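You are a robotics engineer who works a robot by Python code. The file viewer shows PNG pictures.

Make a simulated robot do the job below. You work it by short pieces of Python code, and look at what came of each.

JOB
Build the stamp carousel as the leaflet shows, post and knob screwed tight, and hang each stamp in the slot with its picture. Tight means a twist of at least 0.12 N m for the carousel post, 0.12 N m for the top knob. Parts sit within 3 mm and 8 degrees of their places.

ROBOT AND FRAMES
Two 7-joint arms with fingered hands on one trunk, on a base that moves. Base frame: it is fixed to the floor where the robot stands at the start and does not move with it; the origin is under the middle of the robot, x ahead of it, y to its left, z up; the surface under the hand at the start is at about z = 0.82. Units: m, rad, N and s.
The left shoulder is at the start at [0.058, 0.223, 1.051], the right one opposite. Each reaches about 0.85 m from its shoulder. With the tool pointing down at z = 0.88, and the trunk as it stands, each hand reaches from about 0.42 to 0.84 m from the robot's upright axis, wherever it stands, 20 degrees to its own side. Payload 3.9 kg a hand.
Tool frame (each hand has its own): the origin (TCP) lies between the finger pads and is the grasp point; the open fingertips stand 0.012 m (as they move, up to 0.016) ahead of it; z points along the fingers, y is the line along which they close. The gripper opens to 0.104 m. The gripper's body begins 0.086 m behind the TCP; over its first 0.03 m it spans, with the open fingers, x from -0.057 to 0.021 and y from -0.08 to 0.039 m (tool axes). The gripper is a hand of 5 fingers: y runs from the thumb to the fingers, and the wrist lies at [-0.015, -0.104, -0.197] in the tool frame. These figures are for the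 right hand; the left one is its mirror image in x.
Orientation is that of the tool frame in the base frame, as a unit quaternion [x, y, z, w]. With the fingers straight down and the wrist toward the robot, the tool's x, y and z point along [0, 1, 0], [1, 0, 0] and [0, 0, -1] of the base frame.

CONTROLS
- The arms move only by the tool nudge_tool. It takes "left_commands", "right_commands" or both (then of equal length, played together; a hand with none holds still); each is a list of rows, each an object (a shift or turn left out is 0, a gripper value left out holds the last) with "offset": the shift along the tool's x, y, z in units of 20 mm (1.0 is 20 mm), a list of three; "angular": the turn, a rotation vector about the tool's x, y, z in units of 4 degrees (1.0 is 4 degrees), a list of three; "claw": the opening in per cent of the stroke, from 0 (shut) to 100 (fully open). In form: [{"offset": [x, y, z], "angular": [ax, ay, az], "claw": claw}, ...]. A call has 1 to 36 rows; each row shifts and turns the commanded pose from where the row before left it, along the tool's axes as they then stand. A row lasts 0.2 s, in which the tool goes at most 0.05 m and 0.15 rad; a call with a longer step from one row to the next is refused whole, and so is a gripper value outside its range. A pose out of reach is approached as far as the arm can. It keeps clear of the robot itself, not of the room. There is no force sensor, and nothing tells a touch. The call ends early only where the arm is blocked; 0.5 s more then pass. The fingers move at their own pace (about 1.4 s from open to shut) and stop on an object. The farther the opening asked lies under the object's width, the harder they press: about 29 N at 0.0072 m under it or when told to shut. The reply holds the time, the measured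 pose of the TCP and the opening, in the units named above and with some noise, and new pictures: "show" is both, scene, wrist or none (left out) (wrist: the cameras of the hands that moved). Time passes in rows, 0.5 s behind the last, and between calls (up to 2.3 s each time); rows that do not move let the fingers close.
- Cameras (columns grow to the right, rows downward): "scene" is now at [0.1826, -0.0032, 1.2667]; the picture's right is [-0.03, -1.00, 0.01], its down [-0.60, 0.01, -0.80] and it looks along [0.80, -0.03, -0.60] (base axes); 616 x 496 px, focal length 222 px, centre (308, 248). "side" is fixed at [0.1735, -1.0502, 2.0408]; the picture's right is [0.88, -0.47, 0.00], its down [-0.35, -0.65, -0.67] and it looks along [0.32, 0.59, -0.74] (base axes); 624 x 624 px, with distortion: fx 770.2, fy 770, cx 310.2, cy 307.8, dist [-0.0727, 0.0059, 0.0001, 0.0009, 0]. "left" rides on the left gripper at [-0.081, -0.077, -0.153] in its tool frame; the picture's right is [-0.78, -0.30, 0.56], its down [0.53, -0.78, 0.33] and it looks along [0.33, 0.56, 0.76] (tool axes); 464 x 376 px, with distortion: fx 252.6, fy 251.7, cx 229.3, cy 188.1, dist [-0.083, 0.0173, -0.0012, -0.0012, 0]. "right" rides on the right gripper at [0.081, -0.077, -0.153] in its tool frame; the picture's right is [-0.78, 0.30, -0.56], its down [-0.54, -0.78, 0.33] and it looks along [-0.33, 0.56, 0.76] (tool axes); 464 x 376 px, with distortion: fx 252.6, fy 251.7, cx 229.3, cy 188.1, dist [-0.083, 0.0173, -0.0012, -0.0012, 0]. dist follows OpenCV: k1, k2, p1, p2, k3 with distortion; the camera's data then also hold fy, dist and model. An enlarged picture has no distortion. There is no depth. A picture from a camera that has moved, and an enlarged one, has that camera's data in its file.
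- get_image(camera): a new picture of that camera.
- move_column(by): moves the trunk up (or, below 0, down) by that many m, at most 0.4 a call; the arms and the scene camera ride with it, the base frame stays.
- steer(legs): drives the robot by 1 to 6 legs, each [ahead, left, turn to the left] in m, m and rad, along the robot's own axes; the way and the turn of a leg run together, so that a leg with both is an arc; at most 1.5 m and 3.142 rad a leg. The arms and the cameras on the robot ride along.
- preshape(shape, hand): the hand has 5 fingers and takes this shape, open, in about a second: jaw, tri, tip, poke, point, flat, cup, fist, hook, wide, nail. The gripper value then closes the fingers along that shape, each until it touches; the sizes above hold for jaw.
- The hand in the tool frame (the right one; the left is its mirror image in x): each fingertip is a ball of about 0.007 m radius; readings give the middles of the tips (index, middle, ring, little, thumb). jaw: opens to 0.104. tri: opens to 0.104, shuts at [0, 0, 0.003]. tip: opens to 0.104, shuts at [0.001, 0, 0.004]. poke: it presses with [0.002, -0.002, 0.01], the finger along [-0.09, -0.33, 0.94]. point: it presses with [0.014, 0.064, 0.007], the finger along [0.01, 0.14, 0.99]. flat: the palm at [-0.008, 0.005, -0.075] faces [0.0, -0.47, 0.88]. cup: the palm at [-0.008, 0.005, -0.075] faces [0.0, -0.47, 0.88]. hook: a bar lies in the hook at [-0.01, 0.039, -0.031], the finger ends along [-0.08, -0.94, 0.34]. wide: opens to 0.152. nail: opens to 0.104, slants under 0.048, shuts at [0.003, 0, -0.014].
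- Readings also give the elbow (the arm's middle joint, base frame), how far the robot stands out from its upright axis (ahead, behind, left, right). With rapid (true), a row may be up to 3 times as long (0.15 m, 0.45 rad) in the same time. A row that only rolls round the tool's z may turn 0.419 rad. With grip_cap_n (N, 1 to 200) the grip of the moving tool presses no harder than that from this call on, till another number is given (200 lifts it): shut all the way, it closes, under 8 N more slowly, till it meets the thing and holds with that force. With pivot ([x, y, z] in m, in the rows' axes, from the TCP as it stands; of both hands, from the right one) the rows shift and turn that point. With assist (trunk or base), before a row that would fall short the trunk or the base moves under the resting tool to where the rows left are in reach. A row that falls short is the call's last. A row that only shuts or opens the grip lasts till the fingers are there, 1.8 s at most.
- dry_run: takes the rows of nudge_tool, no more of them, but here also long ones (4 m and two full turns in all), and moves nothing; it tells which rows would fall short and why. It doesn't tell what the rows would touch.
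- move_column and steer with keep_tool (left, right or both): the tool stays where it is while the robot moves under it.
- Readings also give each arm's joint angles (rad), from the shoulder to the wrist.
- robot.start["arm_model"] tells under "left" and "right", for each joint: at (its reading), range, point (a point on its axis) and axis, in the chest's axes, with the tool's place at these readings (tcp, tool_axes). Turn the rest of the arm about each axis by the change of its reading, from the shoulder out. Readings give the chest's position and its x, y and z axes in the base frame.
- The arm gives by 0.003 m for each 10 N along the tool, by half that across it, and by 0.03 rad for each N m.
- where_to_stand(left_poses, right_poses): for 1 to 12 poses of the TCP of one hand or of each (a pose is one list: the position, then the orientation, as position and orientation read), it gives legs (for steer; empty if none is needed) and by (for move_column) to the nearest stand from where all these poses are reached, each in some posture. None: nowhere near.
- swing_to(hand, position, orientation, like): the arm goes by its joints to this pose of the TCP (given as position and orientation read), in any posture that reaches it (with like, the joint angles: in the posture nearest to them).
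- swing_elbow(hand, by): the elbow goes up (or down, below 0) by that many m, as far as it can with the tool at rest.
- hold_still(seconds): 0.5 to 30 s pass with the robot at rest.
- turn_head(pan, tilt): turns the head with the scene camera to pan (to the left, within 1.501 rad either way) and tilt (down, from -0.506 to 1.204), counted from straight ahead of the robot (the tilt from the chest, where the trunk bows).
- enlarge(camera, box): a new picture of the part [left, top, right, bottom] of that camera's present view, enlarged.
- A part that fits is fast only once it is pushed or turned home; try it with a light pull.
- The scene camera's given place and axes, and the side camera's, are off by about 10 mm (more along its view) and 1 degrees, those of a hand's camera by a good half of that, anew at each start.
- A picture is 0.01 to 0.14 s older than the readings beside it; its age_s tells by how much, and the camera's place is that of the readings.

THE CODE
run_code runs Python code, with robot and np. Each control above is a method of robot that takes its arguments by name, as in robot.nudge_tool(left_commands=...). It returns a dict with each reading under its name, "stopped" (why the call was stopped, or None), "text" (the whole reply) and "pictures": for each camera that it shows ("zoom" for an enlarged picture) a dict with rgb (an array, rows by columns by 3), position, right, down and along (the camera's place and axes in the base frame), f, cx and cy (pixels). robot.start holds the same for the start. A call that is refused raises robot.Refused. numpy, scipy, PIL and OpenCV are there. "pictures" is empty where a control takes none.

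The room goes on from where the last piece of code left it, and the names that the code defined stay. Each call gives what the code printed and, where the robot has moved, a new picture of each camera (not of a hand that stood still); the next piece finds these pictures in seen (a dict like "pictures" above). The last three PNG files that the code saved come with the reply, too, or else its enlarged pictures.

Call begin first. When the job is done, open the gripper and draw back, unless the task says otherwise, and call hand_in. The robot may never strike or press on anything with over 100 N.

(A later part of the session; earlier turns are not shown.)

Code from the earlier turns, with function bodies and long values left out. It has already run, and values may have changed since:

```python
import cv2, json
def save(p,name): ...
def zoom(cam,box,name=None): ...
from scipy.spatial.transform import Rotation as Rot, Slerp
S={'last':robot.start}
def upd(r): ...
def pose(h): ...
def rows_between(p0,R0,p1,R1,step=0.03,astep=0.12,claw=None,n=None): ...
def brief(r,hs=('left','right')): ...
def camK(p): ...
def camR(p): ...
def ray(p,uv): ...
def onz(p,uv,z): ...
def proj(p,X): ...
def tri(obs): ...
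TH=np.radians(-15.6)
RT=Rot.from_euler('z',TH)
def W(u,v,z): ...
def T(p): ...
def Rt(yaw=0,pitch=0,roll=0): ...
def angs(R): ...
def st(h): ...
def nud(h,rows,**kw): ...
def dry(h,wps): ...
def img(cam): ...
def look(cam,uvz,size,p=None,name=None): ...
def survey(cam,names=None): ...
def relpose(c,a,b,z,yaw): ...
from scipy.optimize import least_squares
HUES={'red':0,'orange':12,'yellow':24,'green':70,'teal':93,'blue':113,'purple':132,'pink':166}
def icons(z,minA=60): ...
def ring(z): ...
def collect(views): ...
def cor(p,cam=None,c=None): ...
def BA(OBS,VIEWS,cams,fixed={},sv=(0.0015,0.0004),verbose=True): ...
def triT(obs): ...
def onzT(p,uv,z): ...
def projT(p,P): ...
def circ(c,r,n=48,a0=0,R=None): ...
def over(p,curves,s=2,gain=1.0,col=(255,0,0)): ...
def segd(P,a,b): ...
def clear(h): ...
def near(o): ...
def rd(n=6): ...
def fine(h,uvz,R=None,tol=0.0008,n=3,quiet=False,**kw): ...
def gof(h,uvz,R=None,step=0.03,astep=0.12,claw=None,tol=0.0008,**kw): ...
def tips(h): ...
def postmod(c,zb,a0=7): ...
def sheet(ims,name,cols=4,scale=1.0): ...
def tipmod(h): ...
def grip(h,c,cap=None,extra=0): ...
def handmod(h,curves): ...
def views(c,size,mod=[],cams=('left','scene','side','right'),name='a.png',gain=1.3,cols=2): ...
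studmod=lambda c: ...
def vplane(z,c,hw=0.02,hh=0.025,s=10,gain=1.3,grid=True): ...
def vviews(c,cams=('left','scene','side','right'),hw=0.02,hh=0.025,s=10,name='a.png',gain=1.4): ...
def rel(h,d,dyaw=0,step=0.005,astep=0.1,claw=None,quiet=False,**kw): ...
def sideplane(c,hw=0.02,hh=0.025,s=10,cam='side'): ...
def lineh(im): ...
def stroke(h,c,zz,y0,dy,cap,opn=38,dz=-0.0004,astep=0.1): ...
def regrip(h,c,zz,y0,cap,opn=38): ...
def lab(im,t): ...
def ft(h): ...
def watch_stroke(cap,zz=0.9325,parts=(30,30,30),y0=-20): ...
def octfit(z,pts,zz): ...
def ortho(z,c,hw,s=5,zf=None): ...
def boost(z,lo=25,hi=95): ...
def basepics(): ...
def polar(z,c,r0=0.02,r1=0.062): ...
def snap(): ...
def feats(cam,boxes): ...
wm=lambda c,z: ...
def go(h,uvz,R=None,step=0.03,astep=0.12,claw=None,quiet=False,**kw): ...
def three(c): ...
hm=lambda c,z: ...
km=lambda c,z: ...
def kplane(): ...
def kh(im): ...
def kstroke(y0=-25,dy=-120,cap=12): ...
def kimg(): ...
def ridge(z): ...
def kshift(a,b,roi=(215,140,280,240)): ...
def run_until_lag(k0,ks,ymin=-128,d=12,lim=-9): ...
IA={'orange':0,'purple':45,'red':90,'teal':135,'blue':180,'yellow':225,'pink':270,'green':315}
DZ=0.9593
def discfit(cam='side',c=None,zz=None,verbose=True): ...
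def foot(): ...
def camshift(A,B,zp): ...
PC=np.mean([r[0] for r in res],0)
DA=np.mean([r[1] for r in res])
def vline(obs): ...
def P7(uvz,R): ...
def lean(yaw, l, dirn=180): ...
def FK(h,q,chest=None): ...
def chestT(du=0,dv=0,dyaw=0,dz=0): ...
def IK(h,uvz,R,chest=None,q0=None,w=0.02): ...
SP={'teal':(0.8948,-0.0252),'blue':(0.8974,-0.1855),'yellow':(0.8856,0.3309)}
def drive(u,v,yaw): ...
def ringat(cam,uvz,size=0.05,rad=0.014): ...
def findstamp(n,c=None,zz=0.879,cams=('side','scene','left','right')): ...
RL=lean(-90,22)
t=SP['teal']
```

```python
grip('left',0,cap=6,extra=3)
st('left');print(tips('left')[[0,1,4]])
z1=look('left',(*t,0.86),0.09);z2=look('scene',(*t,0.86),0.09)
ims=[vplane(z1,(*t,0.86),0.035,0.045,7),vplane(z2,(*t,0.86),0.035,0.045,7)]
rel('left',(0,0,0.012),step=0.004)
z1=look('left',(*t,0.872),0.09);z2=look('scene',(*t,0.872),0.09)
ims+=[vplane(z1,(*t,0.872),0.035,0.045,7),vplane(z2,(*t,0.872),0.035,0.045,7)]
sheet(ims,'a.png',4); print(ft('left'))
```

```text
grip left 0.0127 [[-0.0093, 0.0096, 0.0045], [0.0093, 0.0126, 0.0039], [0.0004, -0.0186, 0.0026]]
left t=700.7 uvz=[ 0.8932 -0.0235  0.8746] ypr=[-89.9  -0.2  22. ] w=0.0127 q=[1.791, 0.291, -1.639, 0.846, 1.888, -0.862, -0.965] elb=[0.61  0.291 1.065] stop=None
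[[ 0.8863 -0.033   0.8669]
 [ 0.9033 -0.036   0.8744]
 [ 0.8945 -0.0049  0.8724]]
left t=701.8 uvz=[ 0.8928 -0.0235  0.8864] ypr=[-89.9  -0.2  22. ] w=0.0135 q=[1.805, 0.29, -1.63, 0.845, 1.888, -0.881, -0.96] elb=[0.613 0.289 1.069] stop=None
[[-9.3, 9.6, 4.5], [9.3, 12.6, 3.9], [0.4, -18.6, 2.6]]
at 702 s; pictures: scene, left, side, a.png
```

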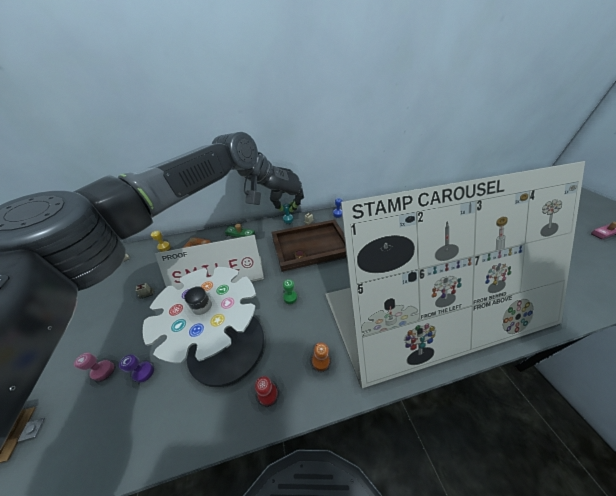

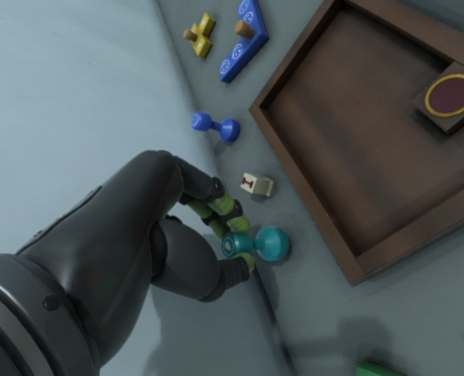

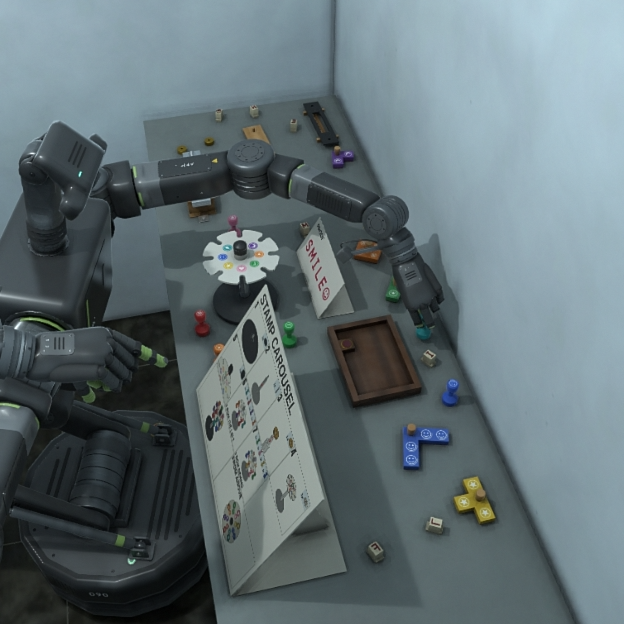

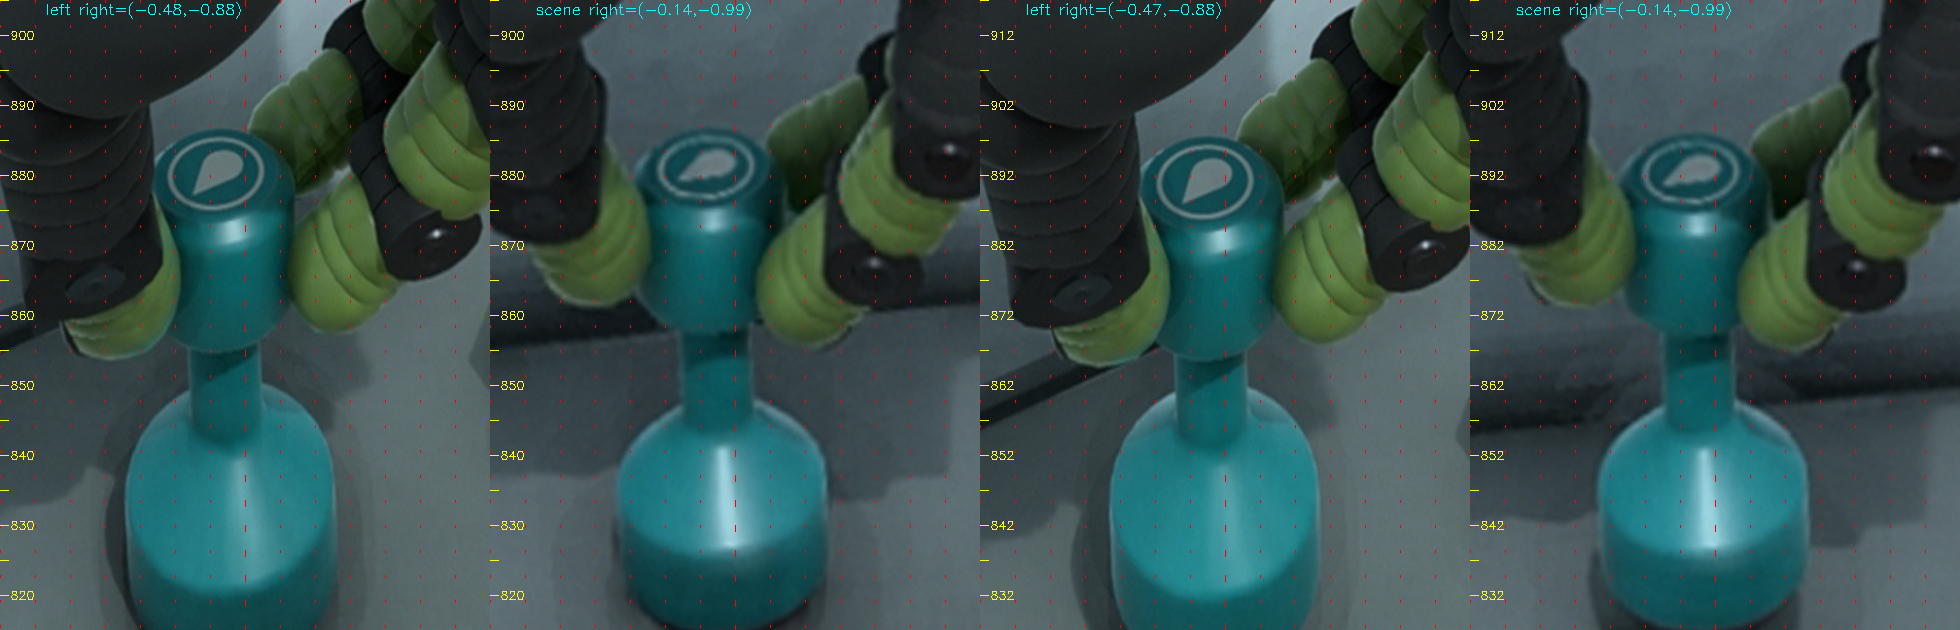

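```python
go('left',(0.885,-0.0235,0.93),RL,step=0.012,quiet=True)
go('left',(0.84,-0.0,1.05),RL,step=0.02,quiet=True)
go('left',(0.72,0.08,1.13),RL,step=0.025)
print(ft('left'))
def drive2(u,v,yaw):
    x,y,hd=S['last']['robot x, y, heading']; dt=TH+np.radians(yaw)-hd; h2=hd+dt
    tgt=W(u,v,0)[:2]-[x,y]; a=tgt@[np.cos(h2),np.sin(h2)]; l=tgt@[-np.sin(h2),np.cos(h2)]
    legs=([[0.0,0.0,float(dt)]] if abs(dt)>0.01 else [])+[[float(a),float(l),0.0]]
    r=upd(robot.steer(legs=legs)); x,y,hd=r['robot x, y, heading']
    print('drive',legs,r['stopped'],T([x,y,0]),np.degrees(hd-TH)); return r
def slot(n,r): 
    a=np.radians(DA+IA[n]); return np.array(PC)+r*np.array([np.cos(a),np.sin(a)])
for stand in [(0,0,0),(-0.12,0.14,16),(-0.12,0.07,16),(-0.12,0.0,16)]:
    for yaw in [-40,-60,-80,-100,-120]:
        q,e,ea,pts=IK('left',np.array([*slot('teal',0.08),0.975]),Rot.from_euler('z',yaw+90,degrees=True)*RL,chestT(*stand))
        print(stand,yaw,q.round(2),round(e,3),round(ea,2),pts[3].round(2))
```

```text
left t=707.5 uvz=[0.7204 0.08   1.1318] ypr=[-89.9  -0.2  21.8] w=0.0149 q=[2.342, 0.707, -1.569, 1.548, 1.972, -1.232, -0.49] elb=[0.545 0.437 1.199] stop=None
[[-7.3, 10.2, 5.2], [9.3, 12.6, 3.9], [1.0, -18.0, 2.2]]
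(0, 0, 0) -40 [ 2.92  0.9  -2.1   2.46  1.81 -1.33  0.87] 0.039 0.2 [0.44 0.52 1.25]
(0, 0, 0) -60 [ 2.92  1.17 -2.12  2.46  1.87 -1.22  0.33] 0.038 0.2 [0.43 0.57 1.18]
(0, 0, 0) -80 [ 2.92  1.39 -2.16  2.46  1.99 -1.16 -0.18] 0.029 0.15 [0.41 0.6  1.12]
(0, 0, 0) -100 [ 2.92  1.51 -2.2   2.46  2.13 -1.14 -0.62] 0.014 0.07 [0.4  0.61 1.08]
(0, 0, 0) -120 [ 2.28  1.53 -1.61  2.44  2.26 -1.19 -1.  ] 0.0 0.0 [0.4  0.61 1.07]
(-0.12, 0.14, 16) -40 [ 2.22  0.3  -1.68  1.98  1.27 -1.34  0.94] 0.0 0.0 [0.39 0.55 1.2 ]
(-0.12, 0.14, 16) -60 [ 2.15  0.43 -1.63  2.02  1.3  -1.14  0.56] 0.0 0.0 [0.38 0.59 1.17]
(-0.12, 0.14, 16) -80 [ 2.14  0.52 -1.65  1.99  1.51 -0.92  0.07] 0.0 0.0 [0.38 0.62 1.16]
(-0.12, 0.14, 16) -100 [ 2.07  0.56 -1.61  1.89  1.84 -0.88 -0.54] 0.0 0.0 [0.38 0.63 1.14]
(-0.12, 0.14, 16) -120 [ 1.94  0.53 -1.47  1.74  2.08 -1.06 -1.06] 0.0 0.0 [0.39 0.62 1.11]
(-0.12, 0.07, 16) -40 [ 2.2   0.53 -1.66  2.12  1.26 -1.34  0.84] 0.0 0.0 [0.37 0.55 1.18]
(-0.12, 0.07, 16) -60 [ 2.16  0.66 -1.64  2.13  1.34 -1.11  0.43] 0.0 0.0 [0.35 0.58 1.16]
(-0.12, 0.07, 16) -80 [ 2.15  0.74 -1.66  2.08  1.6  -0.91 -0.1 ] 0.0 0.0 [0.34 0.61 1.15]
(-0.12, 0.07, 16) -100 [ 2.06  0.76 -1.59  1.96  1.93 -0.93 -0.69] 0.0 0.0 [0.34 0.61 1.13]
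(-0.12, 0.07, 16) -120 [ 1.93  0.72 -1.46  1.8   2.15 -1.13 -1.17] 0.0 0.0 [0.36 0.6  1.1 ]
(-0.12, 0.0, 16) -40 [ 2.2   0.77 -1.66  2.22  1.27 -1.31  0.7 ] 0.0 0.0 [0.33 0.54 1.16]
(-0.12, 0.0, 16) -60 [ 2.18  0.89 -1.66  2.2   1.42 -1.07  0.24] 0.0 0.0 [0.31 0.57 1.14]
(-0.12, 0.0, 16) -80 [ 2.16  0.95 -1.68  2.11  1.72 -0.93 -0.32] 0.0 0.0 [0.29 0.59 1.13]
(-0.12, 0.0, 16) -100 [ 2.05  0.95 -1.58  1.98  2.03 -1.01 -0.88] 0.0 0.0 [0.3  0.59 1.11]
(-0.12, 0.0, 16) -120 [ 1.93  0.89 -1.47  1.81  2.23 -1.22 -1.32] 0.0 0.0 [0.32 0.57 1.1 ]
at 708 s; pictures: scene, left, side
```

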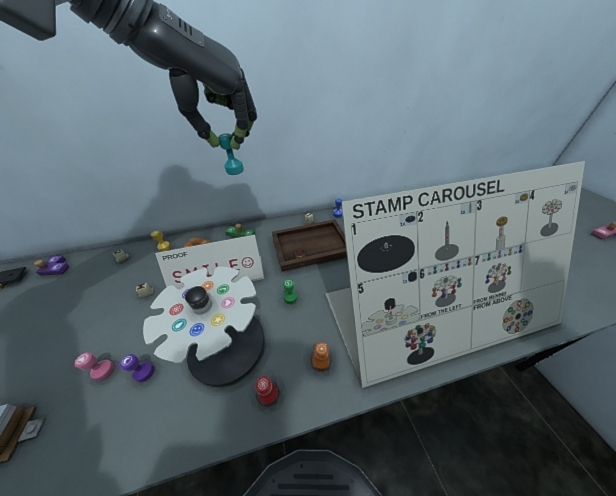

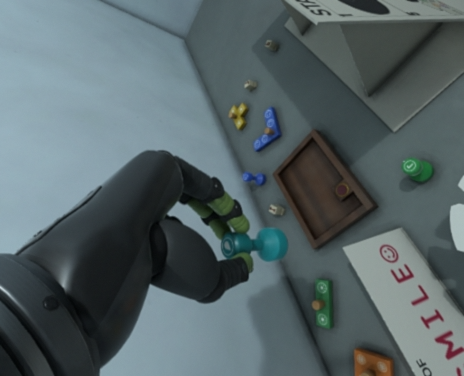

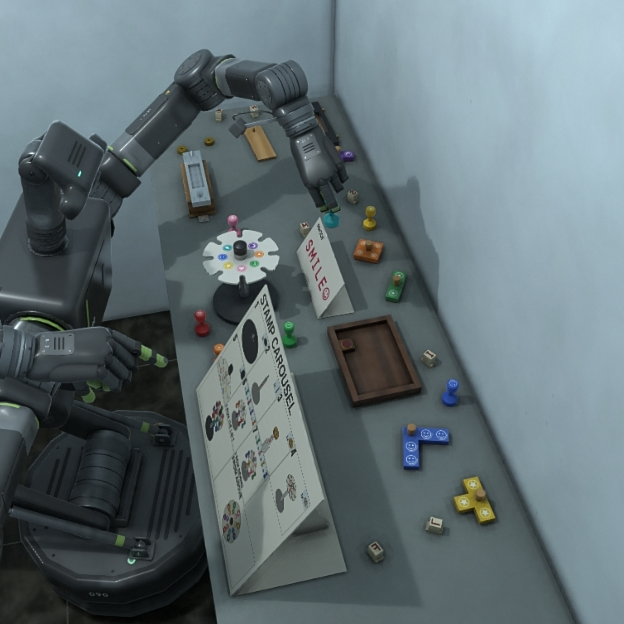

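```python
drive2(0.04,0.21,0)
st('left');print(ft('left'))
p=T(pose('left')[0])
z=vviews(p+[0,0,-0.02],hw=0.03,hh=0.045,s=7)
```

```text
drive [[0.0, 0.0, 0.27772863668888464], [-0.12640662051437296, 0.10207425400310884, 0.0]] None [0.0438 0.2056 0.    ] 0.24473109049393627
left t=710.3 uvz=[0.5781 0.3347 1.1322] ypr=[-73.8  -0.   22.1] w=0.0149 q=[2.342, 0.712, -1.567, 1.553, 1.969, -1.229, -0.489] elb=[0.31  0.63  1.198] stop=None
[[-7.3, 10.2, 5.2], [9.3, 12.6, 3.9], [1.0, -18.0, 2.2]]
at 710 s; pictures: scene, right, left, side, a.png
```

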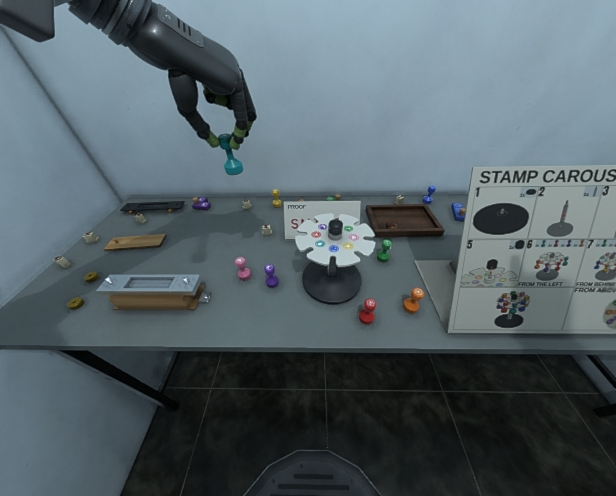

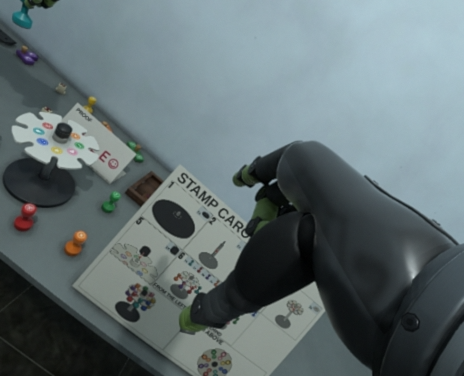

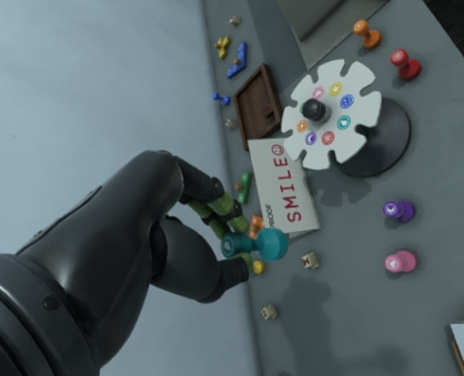

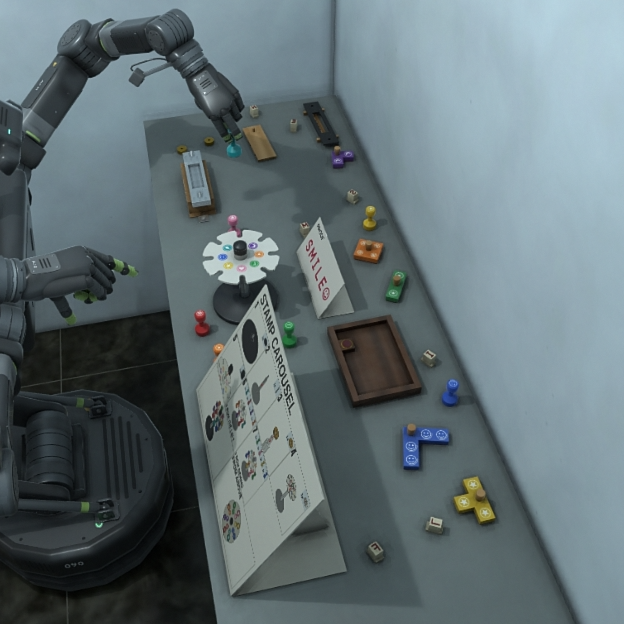

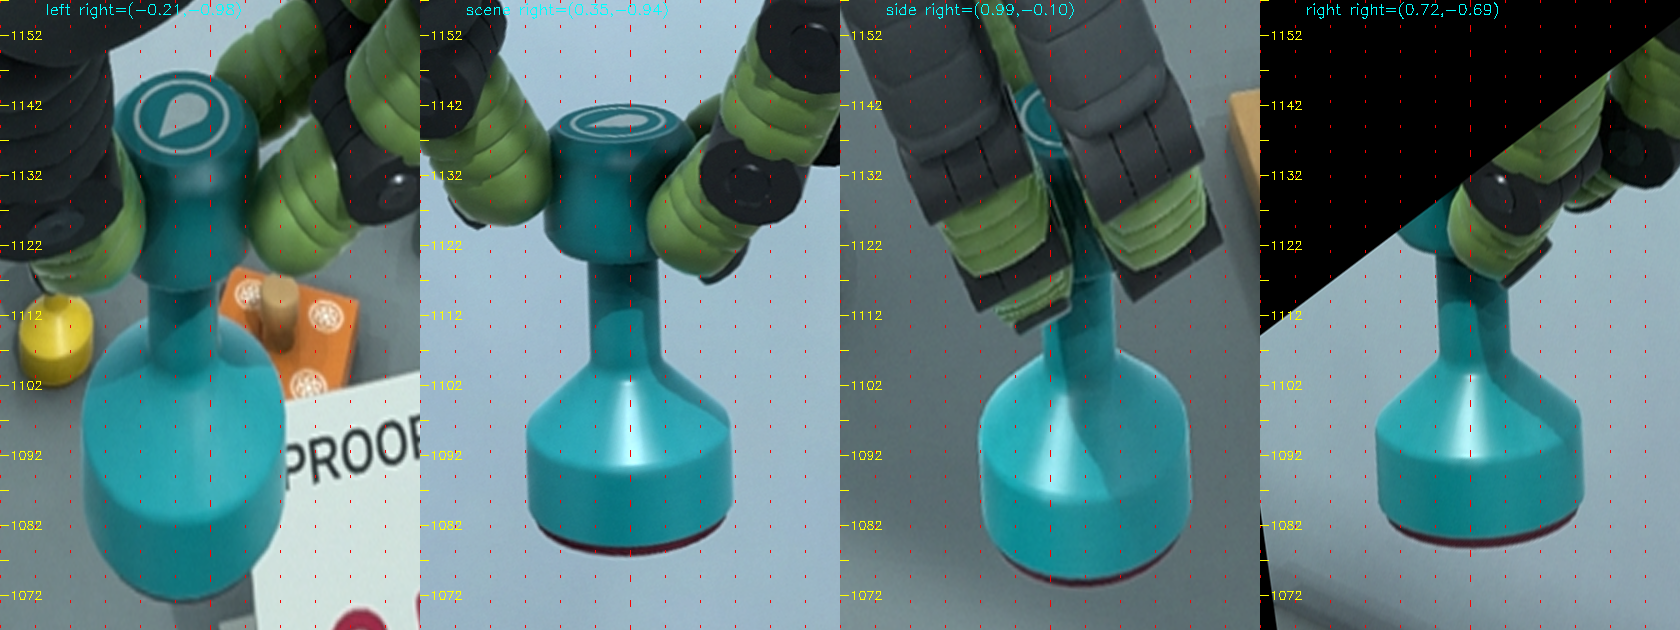

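```python
print(HUES)
PROF=[[(0.0,0.0088),(-0.003,0.0112),(-0.0175,0.0112)],[(-0.0175,0.005),(-0.0345,0.005)],[(-0.0345,0.005),(-0.0445,0.015),(-0.0565,0.015)]]
def smask(z,n):
    rgb=cv2.GaussianBlur(np.asarray(z['rgb']).astype('float32'),(0,0),0.8)
    hsv=cv2.cvtColor(rgb/255,cv2.COLOR_RGB2HSV); dh=np.abs((hsv[...,0]/2-HUES[n]+90)%180-90)
    tol={'teal':9,'blue':10,'green':9,'yellow':8,'orange':7,'red':7,'pink':10,'purple':10}[n]
    smin={'teal':0.45,'blue':0.5,'green':0.42,'yellow':0.45,'orange':0.45,'red':0.45,'pink':0.22,'purple':0.4}[n]
    m=((dh<tol)&(hsv[...,1]>smin)&(hsv[...,2]>0.08)).astype('uint8')
    return cv2.morphologyEx(m,cv2.MORPH_OPEN,np.ones((3,3)))
def spolys(q,x,prof=None):
    R=Rot.from_rotvec([-x[4],x[3],0]); out=[]
    for pc in (prof or PROF):
        P=np.vstack([circ((0,0,zz),r,32) for zz,r in pc]); P=RT.apply(R.apply(P)+x[:3])
        Xc=(P-q['position'])@camR(q); uv=Xc[:,:2]/Xc[:,2:]*q['f']+[q['cx'],q['cy']]
        out.append(uv[cv2.convexHull(uv.astype('float32'),returnPoints=False)[:,0]])
    return out
def sdist(pts,polys):
    ds=[]
    for P in polys:
        e=np.roll(P,-1,0)-P; nn=np.c_[e[:,1],-e[:,0]]; nn/=np.linalg.norm(nn,axis=1)[:,None]+1e-12
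        if ((P.mean(0)-P[0])@nn[0])>0: nn=-nn
        ds.append((pts@nn.T-(P*nn).sum(1)).max(1))
    return np.min(ds,0)
def stampfit(n,top,cams=('left','scene','side','right'),name='a.png',zs=None,verbose=True,tilt=(0,0)):
    top=np.array(top,float); D=[]
    if zs is None: zs={k:look(k,top-[0,0,0.028],0.085) for k in cams}
    for k,z in zs.items():
        if z is None: continue
        q=cor(z); m=smask(z,n); cs,_=cv2.findContours(m,cv2.RETR_EXTERNAL,cv2.CHAIN_APPROX_NONE)
        cs=[c for c in cs if cv2.contourArea(c)>60]
        if not cs: continue
        pts=np.vstack(cs)[:,0].astype(float); pts=pts[(pts>1).all(1)&(pts[:,0]<m.shape[1]-2)&(pts[:,1]<m.shape[0]-2)]
        sc=((W(*top)-q['position'])@q['along'])/q['f']*1000
        pts=pts[np.abs(sdist(pts,spolys(q,np.r_[top,tilt]))*sc)<9]
        if len(pts)<30: continue
        pts=pts[::max(1,len(pts)//200)]; D.append((k,z,q,pts,sc))
    x=np.r_[top,tilt]
    if not D: print('not seen'); return None
    for fs in [3,1,0.4]:
        def f(y):
            y=np.r_[y[:3]/1000,y[3:]/30]
            return np.concatenate([(sdist(p,spolys(q,y))+0.5)*sc for k,z,q,p,sc in D]+[(y[:3]-top)*100])
        s=least_squares(f,np.r_[x[:3]*1000,x[3:]*30],loss='cauchy',f_scale=fs,diff_step=None,x_scale=1.0,max_nfev=30); x=np.r_[s.x[:3]/1000,s.x[3:]/30]
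    ax=Rot.from_rotvec([-x[4],x[3],0]).apply([0,0,1])
    ims=[];info=''
    for k,z,q,p,sc in D:
        d=(sdist(p,spolys(q,x))+0.5)*sc; info+=' %s %d/%d'%(k,(np.abs(d)<0.6).sum(),len(d))
        im=np.clip(np.asarray(z['rgb'])*1.4,0,255).astype('uint8').copy(); c=projT(z,x[:3]-0.028*ax)[0]; hh=0.05/sc*1000; k2=480/(2*hh)
        M=np.array([[k2,0,240-k2*c[0]],[0,k2,240-k2*c[1]]]); im=cv2.warpAffine(im,M,(480,480),flags=cv2.INTER_CUBIC)
        for P in spolys(q,x): cv2.polylines(im,[np.round((P*k2+M[:,2])*16).astype('int32')],True,(255,0,0) if n not in('red','pink','orange') else (0,255,255),1,cv2.LINE_AA,4)
        cv2.putText(im,k,(5,15),0,0.5,(255,255,0),1); ims.append(im)
    if name: sheet(ims,name,4)
    if verbose: print(n,'top',x[:3].round(4),'tilt(u,v) deg',np.degrees(x[3:]).round(1),'neck',(x[:3]-0.024*ax).round(4),info)
    return x[:3],ax,ims
import time;t0=time.time()
top,ax,_=stampfit('teal',p+[0,0.002,0.007]); print(time.time()-t0)
```

```text
{'red': 0, 'orange': 12, 'yellow': 24, 'green': 70, 'teal': 93, 'blue': 113, 'purple': 132, 'pink': 166}
teal top [0.5837 0.3387 1.1393] tilt(u,v) deg [0.7 1.3] neck [0.5834 0.3381 1.1153]  left 146/297 scene 82/213 side 89/202 right 78/228
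6.558660984039307
at 710 s; pictures: a.png
```

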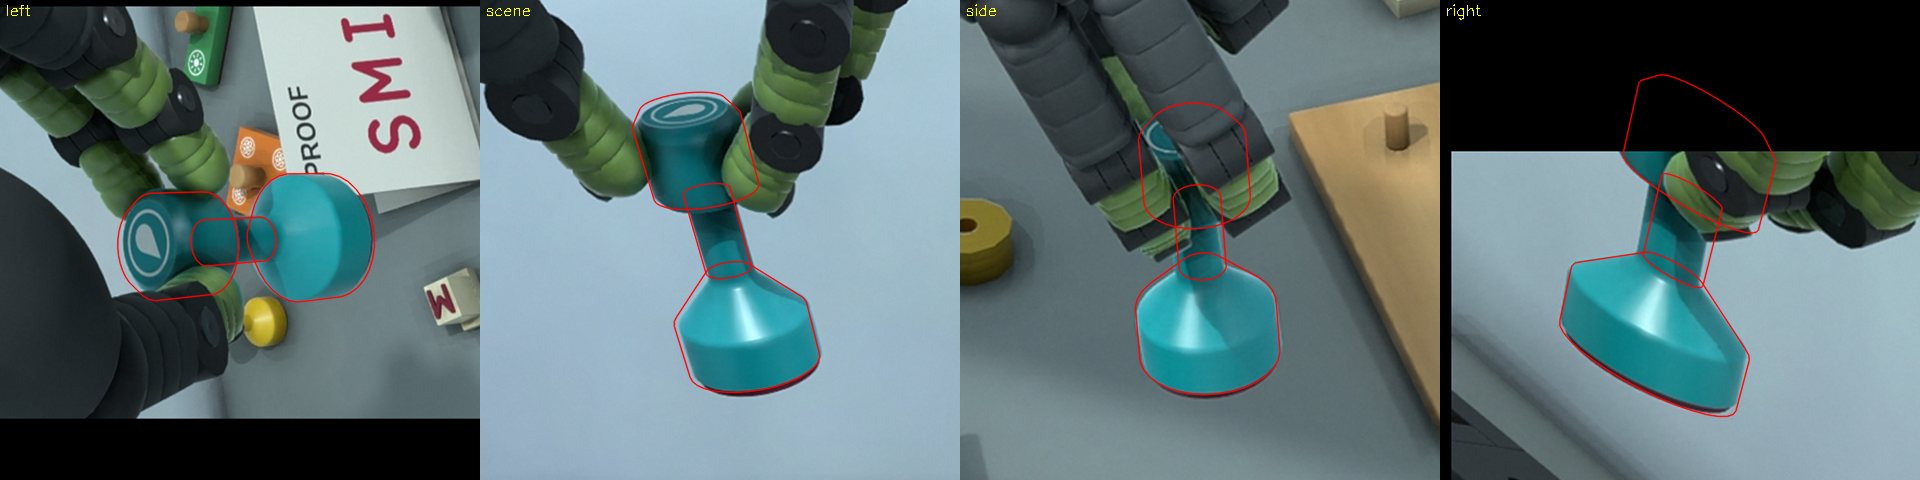

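```python
PROF=[[(0.0,0.0085),(-0.003,0.011),(-0.0172,0.011)],[(-0.0172,0.005),(-0.0345,0.005)],[(-0.0345,0.005),(-0.0445,0.015),(-0.0565,0.015)]]
HB=0.0172
G={}
def inhand(h,top,ax):
    p,R=pose(h); G[h]=(R.inv().apply(W(*top)-p),R.inv().apply(RT.apply(ax))); print('in hand',(G[h][0]*1000).round(1),G[h][1].round(3))
def topnow(h):
    p,R=pose(h); return T(p+R.apply(G[h][0])),T(R.apply(G[h][1]))
def upright(h,Rn):
    a=Rn.apply(G[h][1]); v=np.cross(a,[0,0,1.]); s=np.linalg.norm(v)
    return Rot.from_rotvec(v/max(s,1e-9)*np.arcsin(min(s,1)))*Rn
def tcpfor(h,top,R): return np.array(top)-T(R.apply(G[h][0]))
def rt(n,p):
    a=np.radians(DA+IA[n]); d=np.array(p[:2])-PC; return d@[np.cos(a),np.sin(a)],d@[-np.sin(a),np.cos(a)]
top,ax,_=stampfit('teal',top,name=None); inhand('left',top,ax)
Rp=upright('left',Rot.from_euler('z',-30,degrees=True)*RL); print(angs(Rp))
zt=DZ+HB+0.006
A=tcpfor('left',(*slot('teal',0.105),zt),Rp); B=tcpfor('left',(*slot('teal',0.06),zt),Rp)
dry('left',[(A+[0,0.01,0.08],Rp),(A,Rp),(B,Rp)])
go('left',A+[0,0.01,0.08],Rp,step=0.02,astep=0.08)
gof('left',A,Rp,step=0.015)
print(topnow('left'))
top,ax,ims=stampfit('teal',topnow('left')[0]); print('r,t',rt('teal',top-0.026*ax),'head bottom above disc',top[2]-HB-DZ)
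for c in ['side','scene','left','right']: discfit(c)
print(ft('left'),tips('left')[[0,1,4]])
```

```text
teal top [0.586  0.3386 1.1391] tilt(u,v) deg [3.3 1.2] neck [0.5846 0.3381 1.1152]  left 105/201 scene 108/253 side 89/216 right 92/230
in hand [10.6 -1.5 -3.2] [ 0.433 -0.004 -0.901]
[-119.9925   -0.2348   25.6701]
every row is in reach
left fingertips at the last pose, as now bent (base frame): [[0.541, 0.063, 0.968], [0.549, 0.05, 0.975], [0.55, 0.073, 1.045], [0.557, 0.067, 1.055], [0.566, 0.077, 0.973]]
left t=713.2 uvz=[0.4857 0.2596 1.0551] ypr=[-120.2   -0.3   25.3] w=0.0149 q=[2.068, 0.731, -1.386, 1.791, 2.236, -1.208, -1.117] elb=[0.338 0.633 1.138] stop=None
left t=716.6 uvz=[0.4869 0.2474 0.9767] ypr=[-120.1   -0.2   25.9] w=0.0149 q=[1.953, 0.757, -1.484, 1.909, 2.117, -1.035, -1.14] elb=[0.342 0.642 1.106] stop=None
(array([0.4948, 0.2445, 0.9842]), array([-0.0029,  0.0015,  1.    ]))
teal top [0.4911 0.2482 0.9811] tilt(u,v) deg [-5.6  5.1] neck [0.4935 0.2461 0.9573]  left 125/223 scene 107/205 side 84/225
r,t (np.float64(0.10569761983717692), np.float64(-0.00021176655840362887)) head bottom above disc 0.004618315697545894
side disc [0.5588 0.1614] orange at -6.96 n 7 / 7
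scene disc [0.5579 0.1624] orange at -6.95 n 7 / 7
right disc [0.558  0.1611] orange at -6.96 n 7 / 7
[[-7.3, 10.2, 5.2], [9.3, 12.6, 3.9], [1.0, -18.0, 2.2]] [[0.4781 0.2407 0.9688]
 [0.4893 0.2314 0.9772]
 [0.4976 0.262  0.9752]]
at 717 s; pictures: scene, left, side, a.png
```

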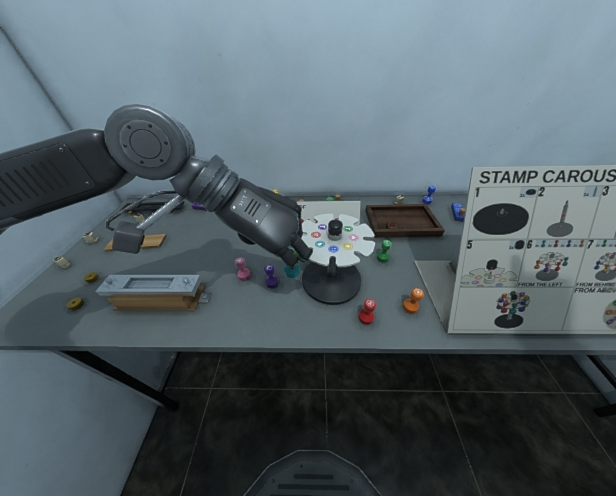

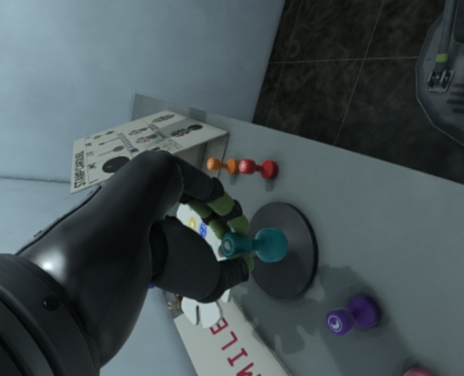

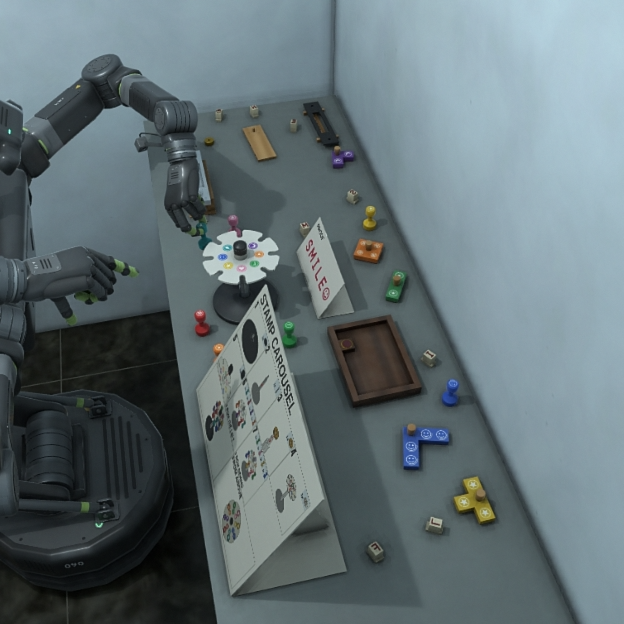

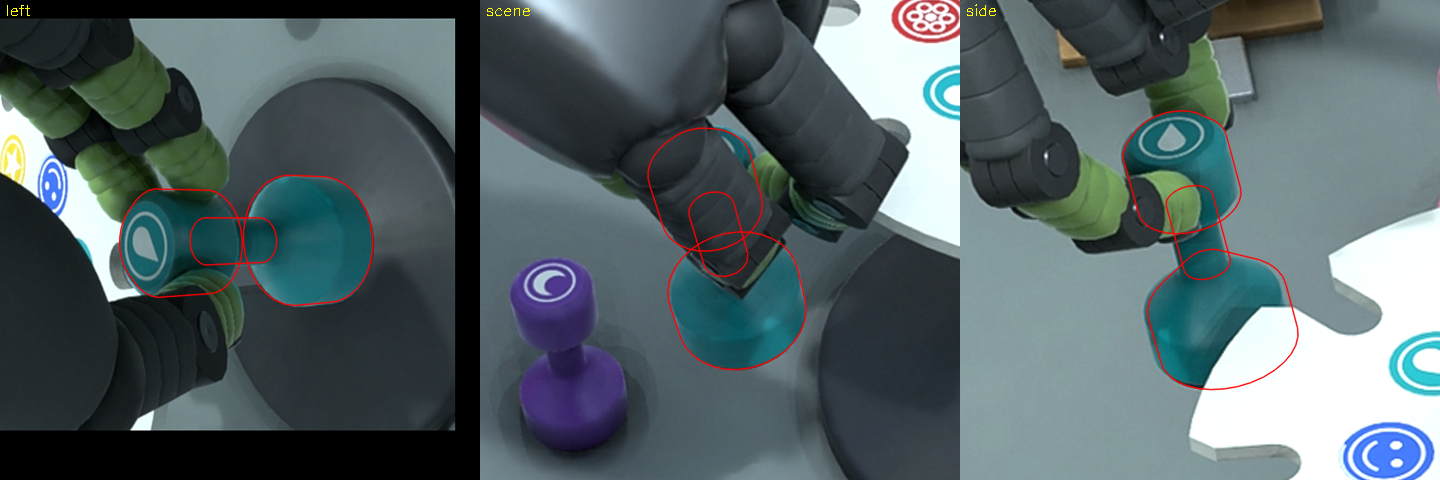

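```python
def ringin(z,uvz,rad=0.014):
    c=projT(z,np.array(uvz))[0]; q=cor(z); d=np.linalg.norm(W(*uvz)-q['position']); px=int(rad*q['f']/d*1.25)
    rgb=np.asarray(z['rgb']).astype('uint8'); x0,y0=max(0,int(c[0])-px),max(0,int(c[1])-px)
    sub=rgb[y0:max(0,int(c[1])+px),x0:max(0,int(c[0])+px)]
    if sub.size==0: return None
    s=max(1,int(200/px)); sub=cv2.resize(sub,None,fx=s,fy=s,interpolation=cv2.INTER_CUBIC)
    mn=cv2.GaussianBlur(sub.min(2).astype('float32'),(0,0),0.5*s); res=[]
    for th in np.linspace(np.percentile(mn,3),mn.max(),30)[2:-1]:
        cs,hi=cv2.findContours((mn>th).astype('uint8'),cv2.RETR_CCOMP,cv2.CHAIN_APPROX_NONE)
        if hi is None: continue
        for cc,h in zip(cs,hi[0]):
            if h[3]!=-1 or len(cc)<40: continue
            A=cv2.contourArea(cc); e=cv2.fitEllipse(cc)
            if A<100 or abs(np.pi*e[1][0]*e[1][1]/4/A-1)>0.015: continue
            if 0.0125<max(e[1])/s*d/q['f']<0.0165: res.append((np.array(e[0])+0.5)/s-0.5+[x0,y0])
    return np.median(res,0) if res else None
def stampfit(n,top,cams=('left','scene','side','right'),name='a.png',zs=None,verbose=True,tilt=(0,0),h=None):
    top=np.array(top,float); D=[]; RG=[]
    if zs is None: zs={k:look(k,top-[0,0,0.028],0.085) for k in cams}
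    for k,z in zs.items():
        if z is None: continue
        q=cor(z); m=smask(z,n); nl,lab,stt,cen=cv2.connectedComponentsWithStats(m)
        sc=((W(*top)-q['position'])@q['along'])/q['f']*1000; P0=spolys(q,np.r_[top,tilt])
        keep=[i for i in range(1,nl) if stt[i,4]>60 and sdist(cen[i:i+1],P0)[0]*sc<3]
        m=np.isin(lab,keep).astype('uint8')
        cs,_=cv2.findContours(m,cv2.RETR_EXTERNAL,cv2.CHAIN_APPROX_NONE)
        if not cs: continue
        pts=np.vstack(cs)[:,0].astype(float); pts=pts[(pts>1).all(1)&(pts[:,0]<m.shape[1]-2)&(pts[:,1]<m.shape[0]-2)]
        if len(pts)<30: continue
        pts=pts[np.abs(sdist(pts,P0)*sc)<9]
        if len(pts)<30: continue
        pts=pts[::max(1,len(pts)//150)]; D.append((k,z,q,pts,sc))
        uv=ringin(z,top)
        if uv is not None: RG.append((k,q,uv,sc))
    x=np.r_[top,tilt]
    if not D: print('not seen'); return None
    def rob(d,si,so): return np.where(d<0,-si*np.sqrt(np.log1p((d/si)**2)),so*np.sqrt(np.log1p((d/so)**2)))
    for si,so in [(0.6,5),(0.25,1.5),(0.25,0.7)]:
        def f(y):
            y=np.r_[y[:3]/1000,y[3:]/30]
            r=[rob((sdist(p,spolys(q,y))+0.5)*sc,si,so) for k,z,q,p,sc in D]+[(y[:3]-top)*100]
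            for k,q,uv,sc in RG: r.append(4*rob((proj(q,W(*y[:3]))[0]-uv)*sc,1.5,1.5))
            return np.concatenate(r)
        s=least_squares(f,np.r_[x[:3]*1000,x[3:]*30],max_nfev=20,ftol=1e-4); x=np.r_[s.x[:3]/1000,s.x[3:]/30]
    ax=Rot.from_rotvec([-x[4],x[3],0]).apply([0,0,1])
    ims=[];info=''
    for k,z,q,p,sc in D:
        d=(sdist(p,spolys(q,x))+0.5)*sc; info+=' %s %d/%d(out %d)'%(k,(np.abs(d)<0.6).sum(),len(d),(d>0.6).sum())
        im=np.clip(np.asarray(z['rgb'])*1.4,0,255).astype('uint8').copy(); c=projT(z,x[:3]-0.028*ax)[0]; hh=0.05/sc*1000; k2=480/(2*hh)
        M=np.array([[k2,0,240-k2*c[0]],[0,k2,240-k2*c[1]]]); im=cv2.warpAffine(im,M,(480,480),flags=cv2.INTER_CUBIC)
        for P in spolys(q,x): cv2.polylines(im,[np.round((P*k2+M[:,2])*16).astype('int32')],True,(255,0,0) if n not in('red','pink','orange') else (0,255,255),1,cv2.LINE_AA,4)
        cv2.putText(im,k,(5,15),0,0.5,(255,255,0),1); ims.append(im)
    if name: sheet(ims,name,4)
    if verbose: print(n,'top',x[:3].round(4),'tilt',np.degrees(x[3:]).round(1),'neck r,t',(np.array(rt(n,x[:3]-0.025*ax))*1000).round(1),'head over disc %.1f'%((x[2]-HB-DZ)*1000),info,'rings',[r[0] for r in RG])
    return x[:3],ax,ims
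top,ax,ims=stampfit('teal',top,tilt=np.radians([-5,5]),name=None); inhand('left',top,ax)
Rp=upright('left',pose('left')[1]); print(angs(Rp))
gof('left',tcpfor('left',(*slot('teal',0.098),zt),Rp),Rp,step=0.005,astep=0.04)
print(topnow('left'))
top,ax,ims2=stampfit('teal',topnow('left')[0]); sheet(ims+ims2,'a.png',3); print(tips('left')[[0,1,4]])
```

```text
teal top [0.4915 0.2481 0.981 ] tilt [-5.3  4.9] neck r,t [105.6  -0.4] head over disc 4.5  left 96/151(out 0) scene 114/178(out 8) side 42/165(out 13) rings ['left', 'side']
in hand [ 5.1 -3.  -2.3] [ 0.322 -0.032 -0.946]
[-120.2353   -1.8156   18.8047]
left t=719.9 uvz=[0.4953 0.2398 0.9803] ypr=[-120.2   -1.6   18.8] w=0.0146 q=[1.979, 0.654, -1.494, 1.778, 2.168, -1.154, -1.108] elb=[0.364 0.614 1.118] stop=None
(array([0.5002, 0.2403, 0.9842]), array([0.0017, 0.0035, 1.    ]))
teal top [0.4991 0.2391 0.9857] tilt [0.6 0.3] neck r,t [97. -0.] head over disc 9.2  left 74/178(out 0) scene 81/150(out 0) side 113/210(out 0) right 100/173(out 1) rings ['left', 'side']
[[0.4857 0.2338 0.9727]
 [0.4976 0.2239 0.9793]
 [0.5058 0.2546 0.979 ]]
at 720 s; pictures: scene, left, side, a.png
```

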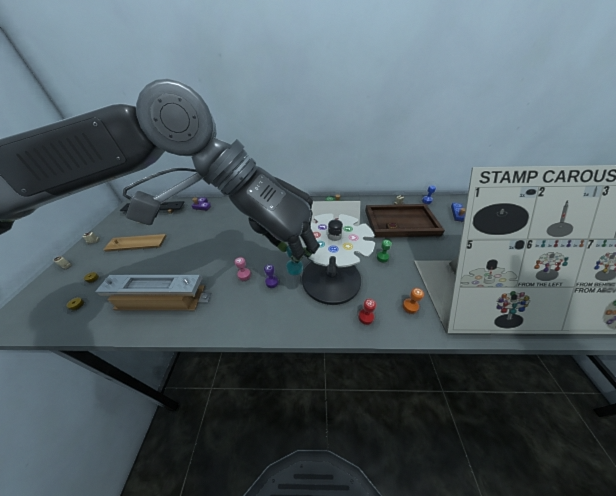

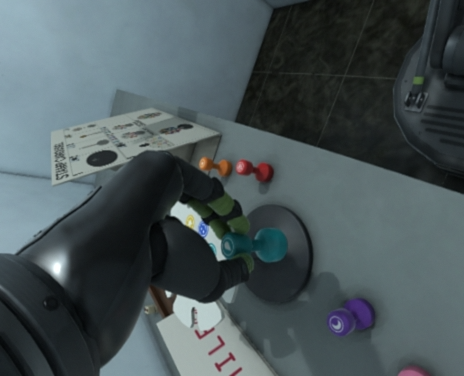

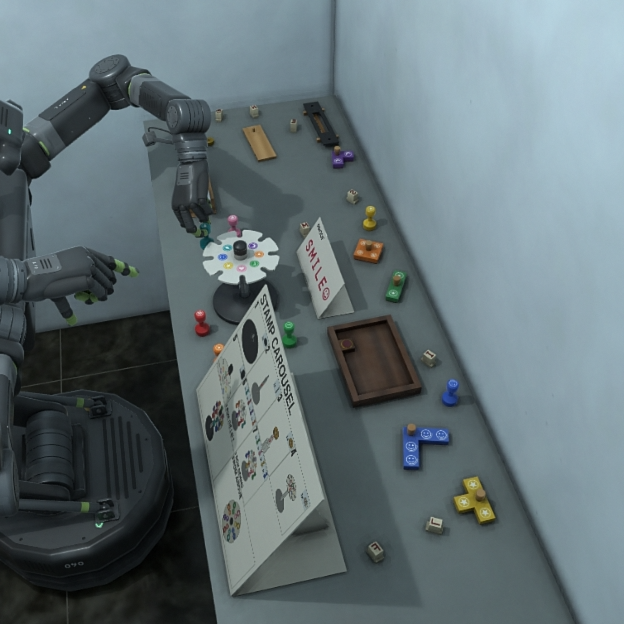

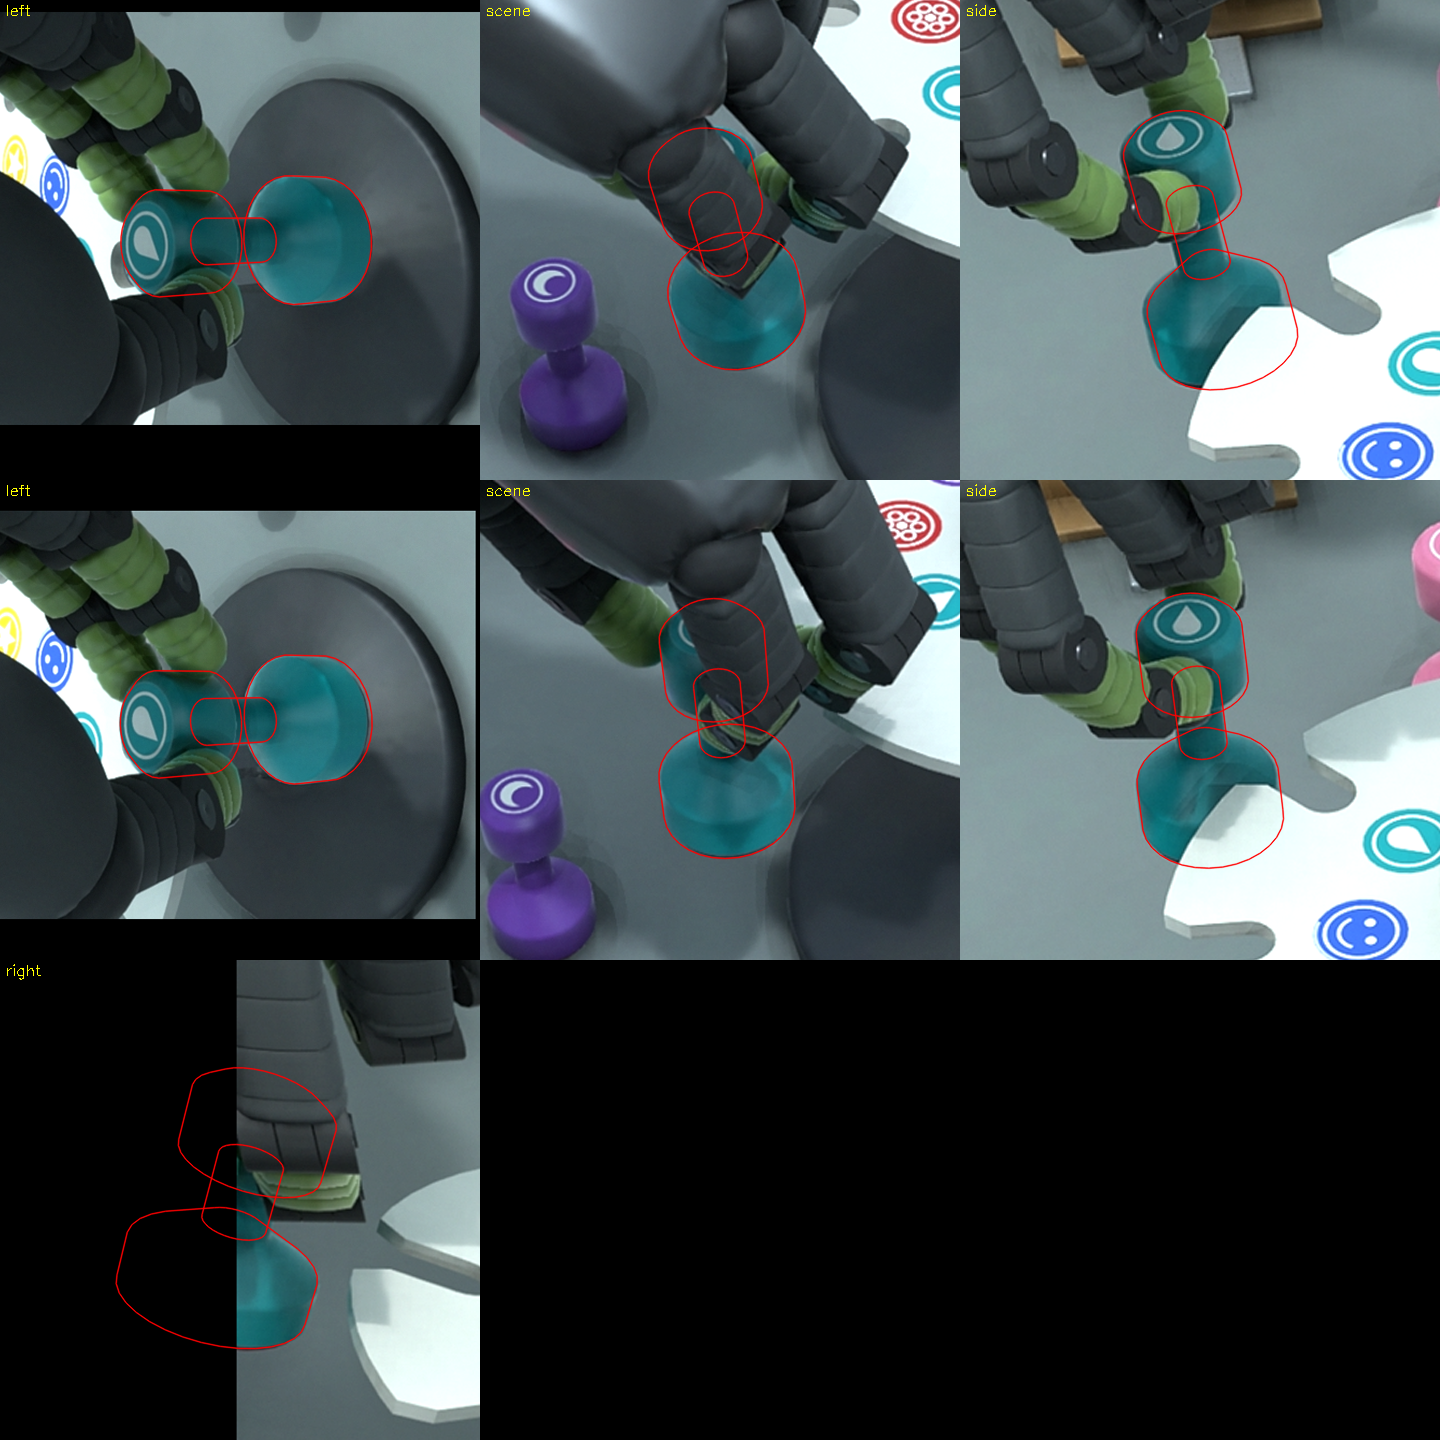

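```python
inhand('left',top,ax)
go('right',(0.34,-0.10,1.17),Rt(22,22))
def slide(h,n,r,hz,tt=0.0,step=0.004,tol=0.0007):
    a=np.radians(DA+IA[n]); p=slot(n,r)+tt*np.array([-np.sin(a),np.cos(a)]); R=RP[h]
    gof(h,tcpfor(h,(*p,DZ+HB+hz),R),R,step=step,tol=tol); t_,a_=topnow(h); print(' model r,t',(np.array(rt(n,t_-0.025*a_))*1000).round(1),'hz %.1f'%((t_[2]-HB-DZ)*1000))
RP={'left':Rp}
slide('left','teal',0.077,0.007)
top,ax,ims=stampfit('teal',topnow('left')[0])
for c in ['side','scene','right']: discfit(c)
```

```text
in hand [ 5.3 -1.4 -3.9] [ 0.329 -0.037 -0.944]
right t=720.8 uvz=[ 0.339  -0.1008  1.1721] ypr=[22.1 21.7 -0.1] w=0.0989 q=[2.569, 1.553, -1.138, 2.199, 1.983, -1.588, 0.485] elb=[ 0.113 -0.342  1.075] stop=None
left t=724.7 uvz=[0.507  0.224  0.9801] ypr=[-120.4   -1.8   18.9] w=0.0134 q=[1.967, 0.593, -1.489, 1.709, 2.155, -1.164, -1.122] elb=[0.374 0.596 1.117] stop=None
 model r,t [77.2  0.4] hz 9.0
teal top [0.5126 0.2245 0.9847] tilt [-0.5  0.5] neck r,t [76.8 -2. ] head over disc 8.2  left 46/186(out 42) scene 57/177(out 0) side 59/177(out 0) right 43/160(out 3) rings ['left', 'side']
side disc [0.5588 0.1614] orange at -6.98 n 7 / 7
scene disc [0.5578 0.1625] orange at -6.97 n 4 / 4
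right disc [0.556  0.1611] orange at -7.06 n 7 / 7
at 725 s; pictures: scene, right, left, side, a.png
```

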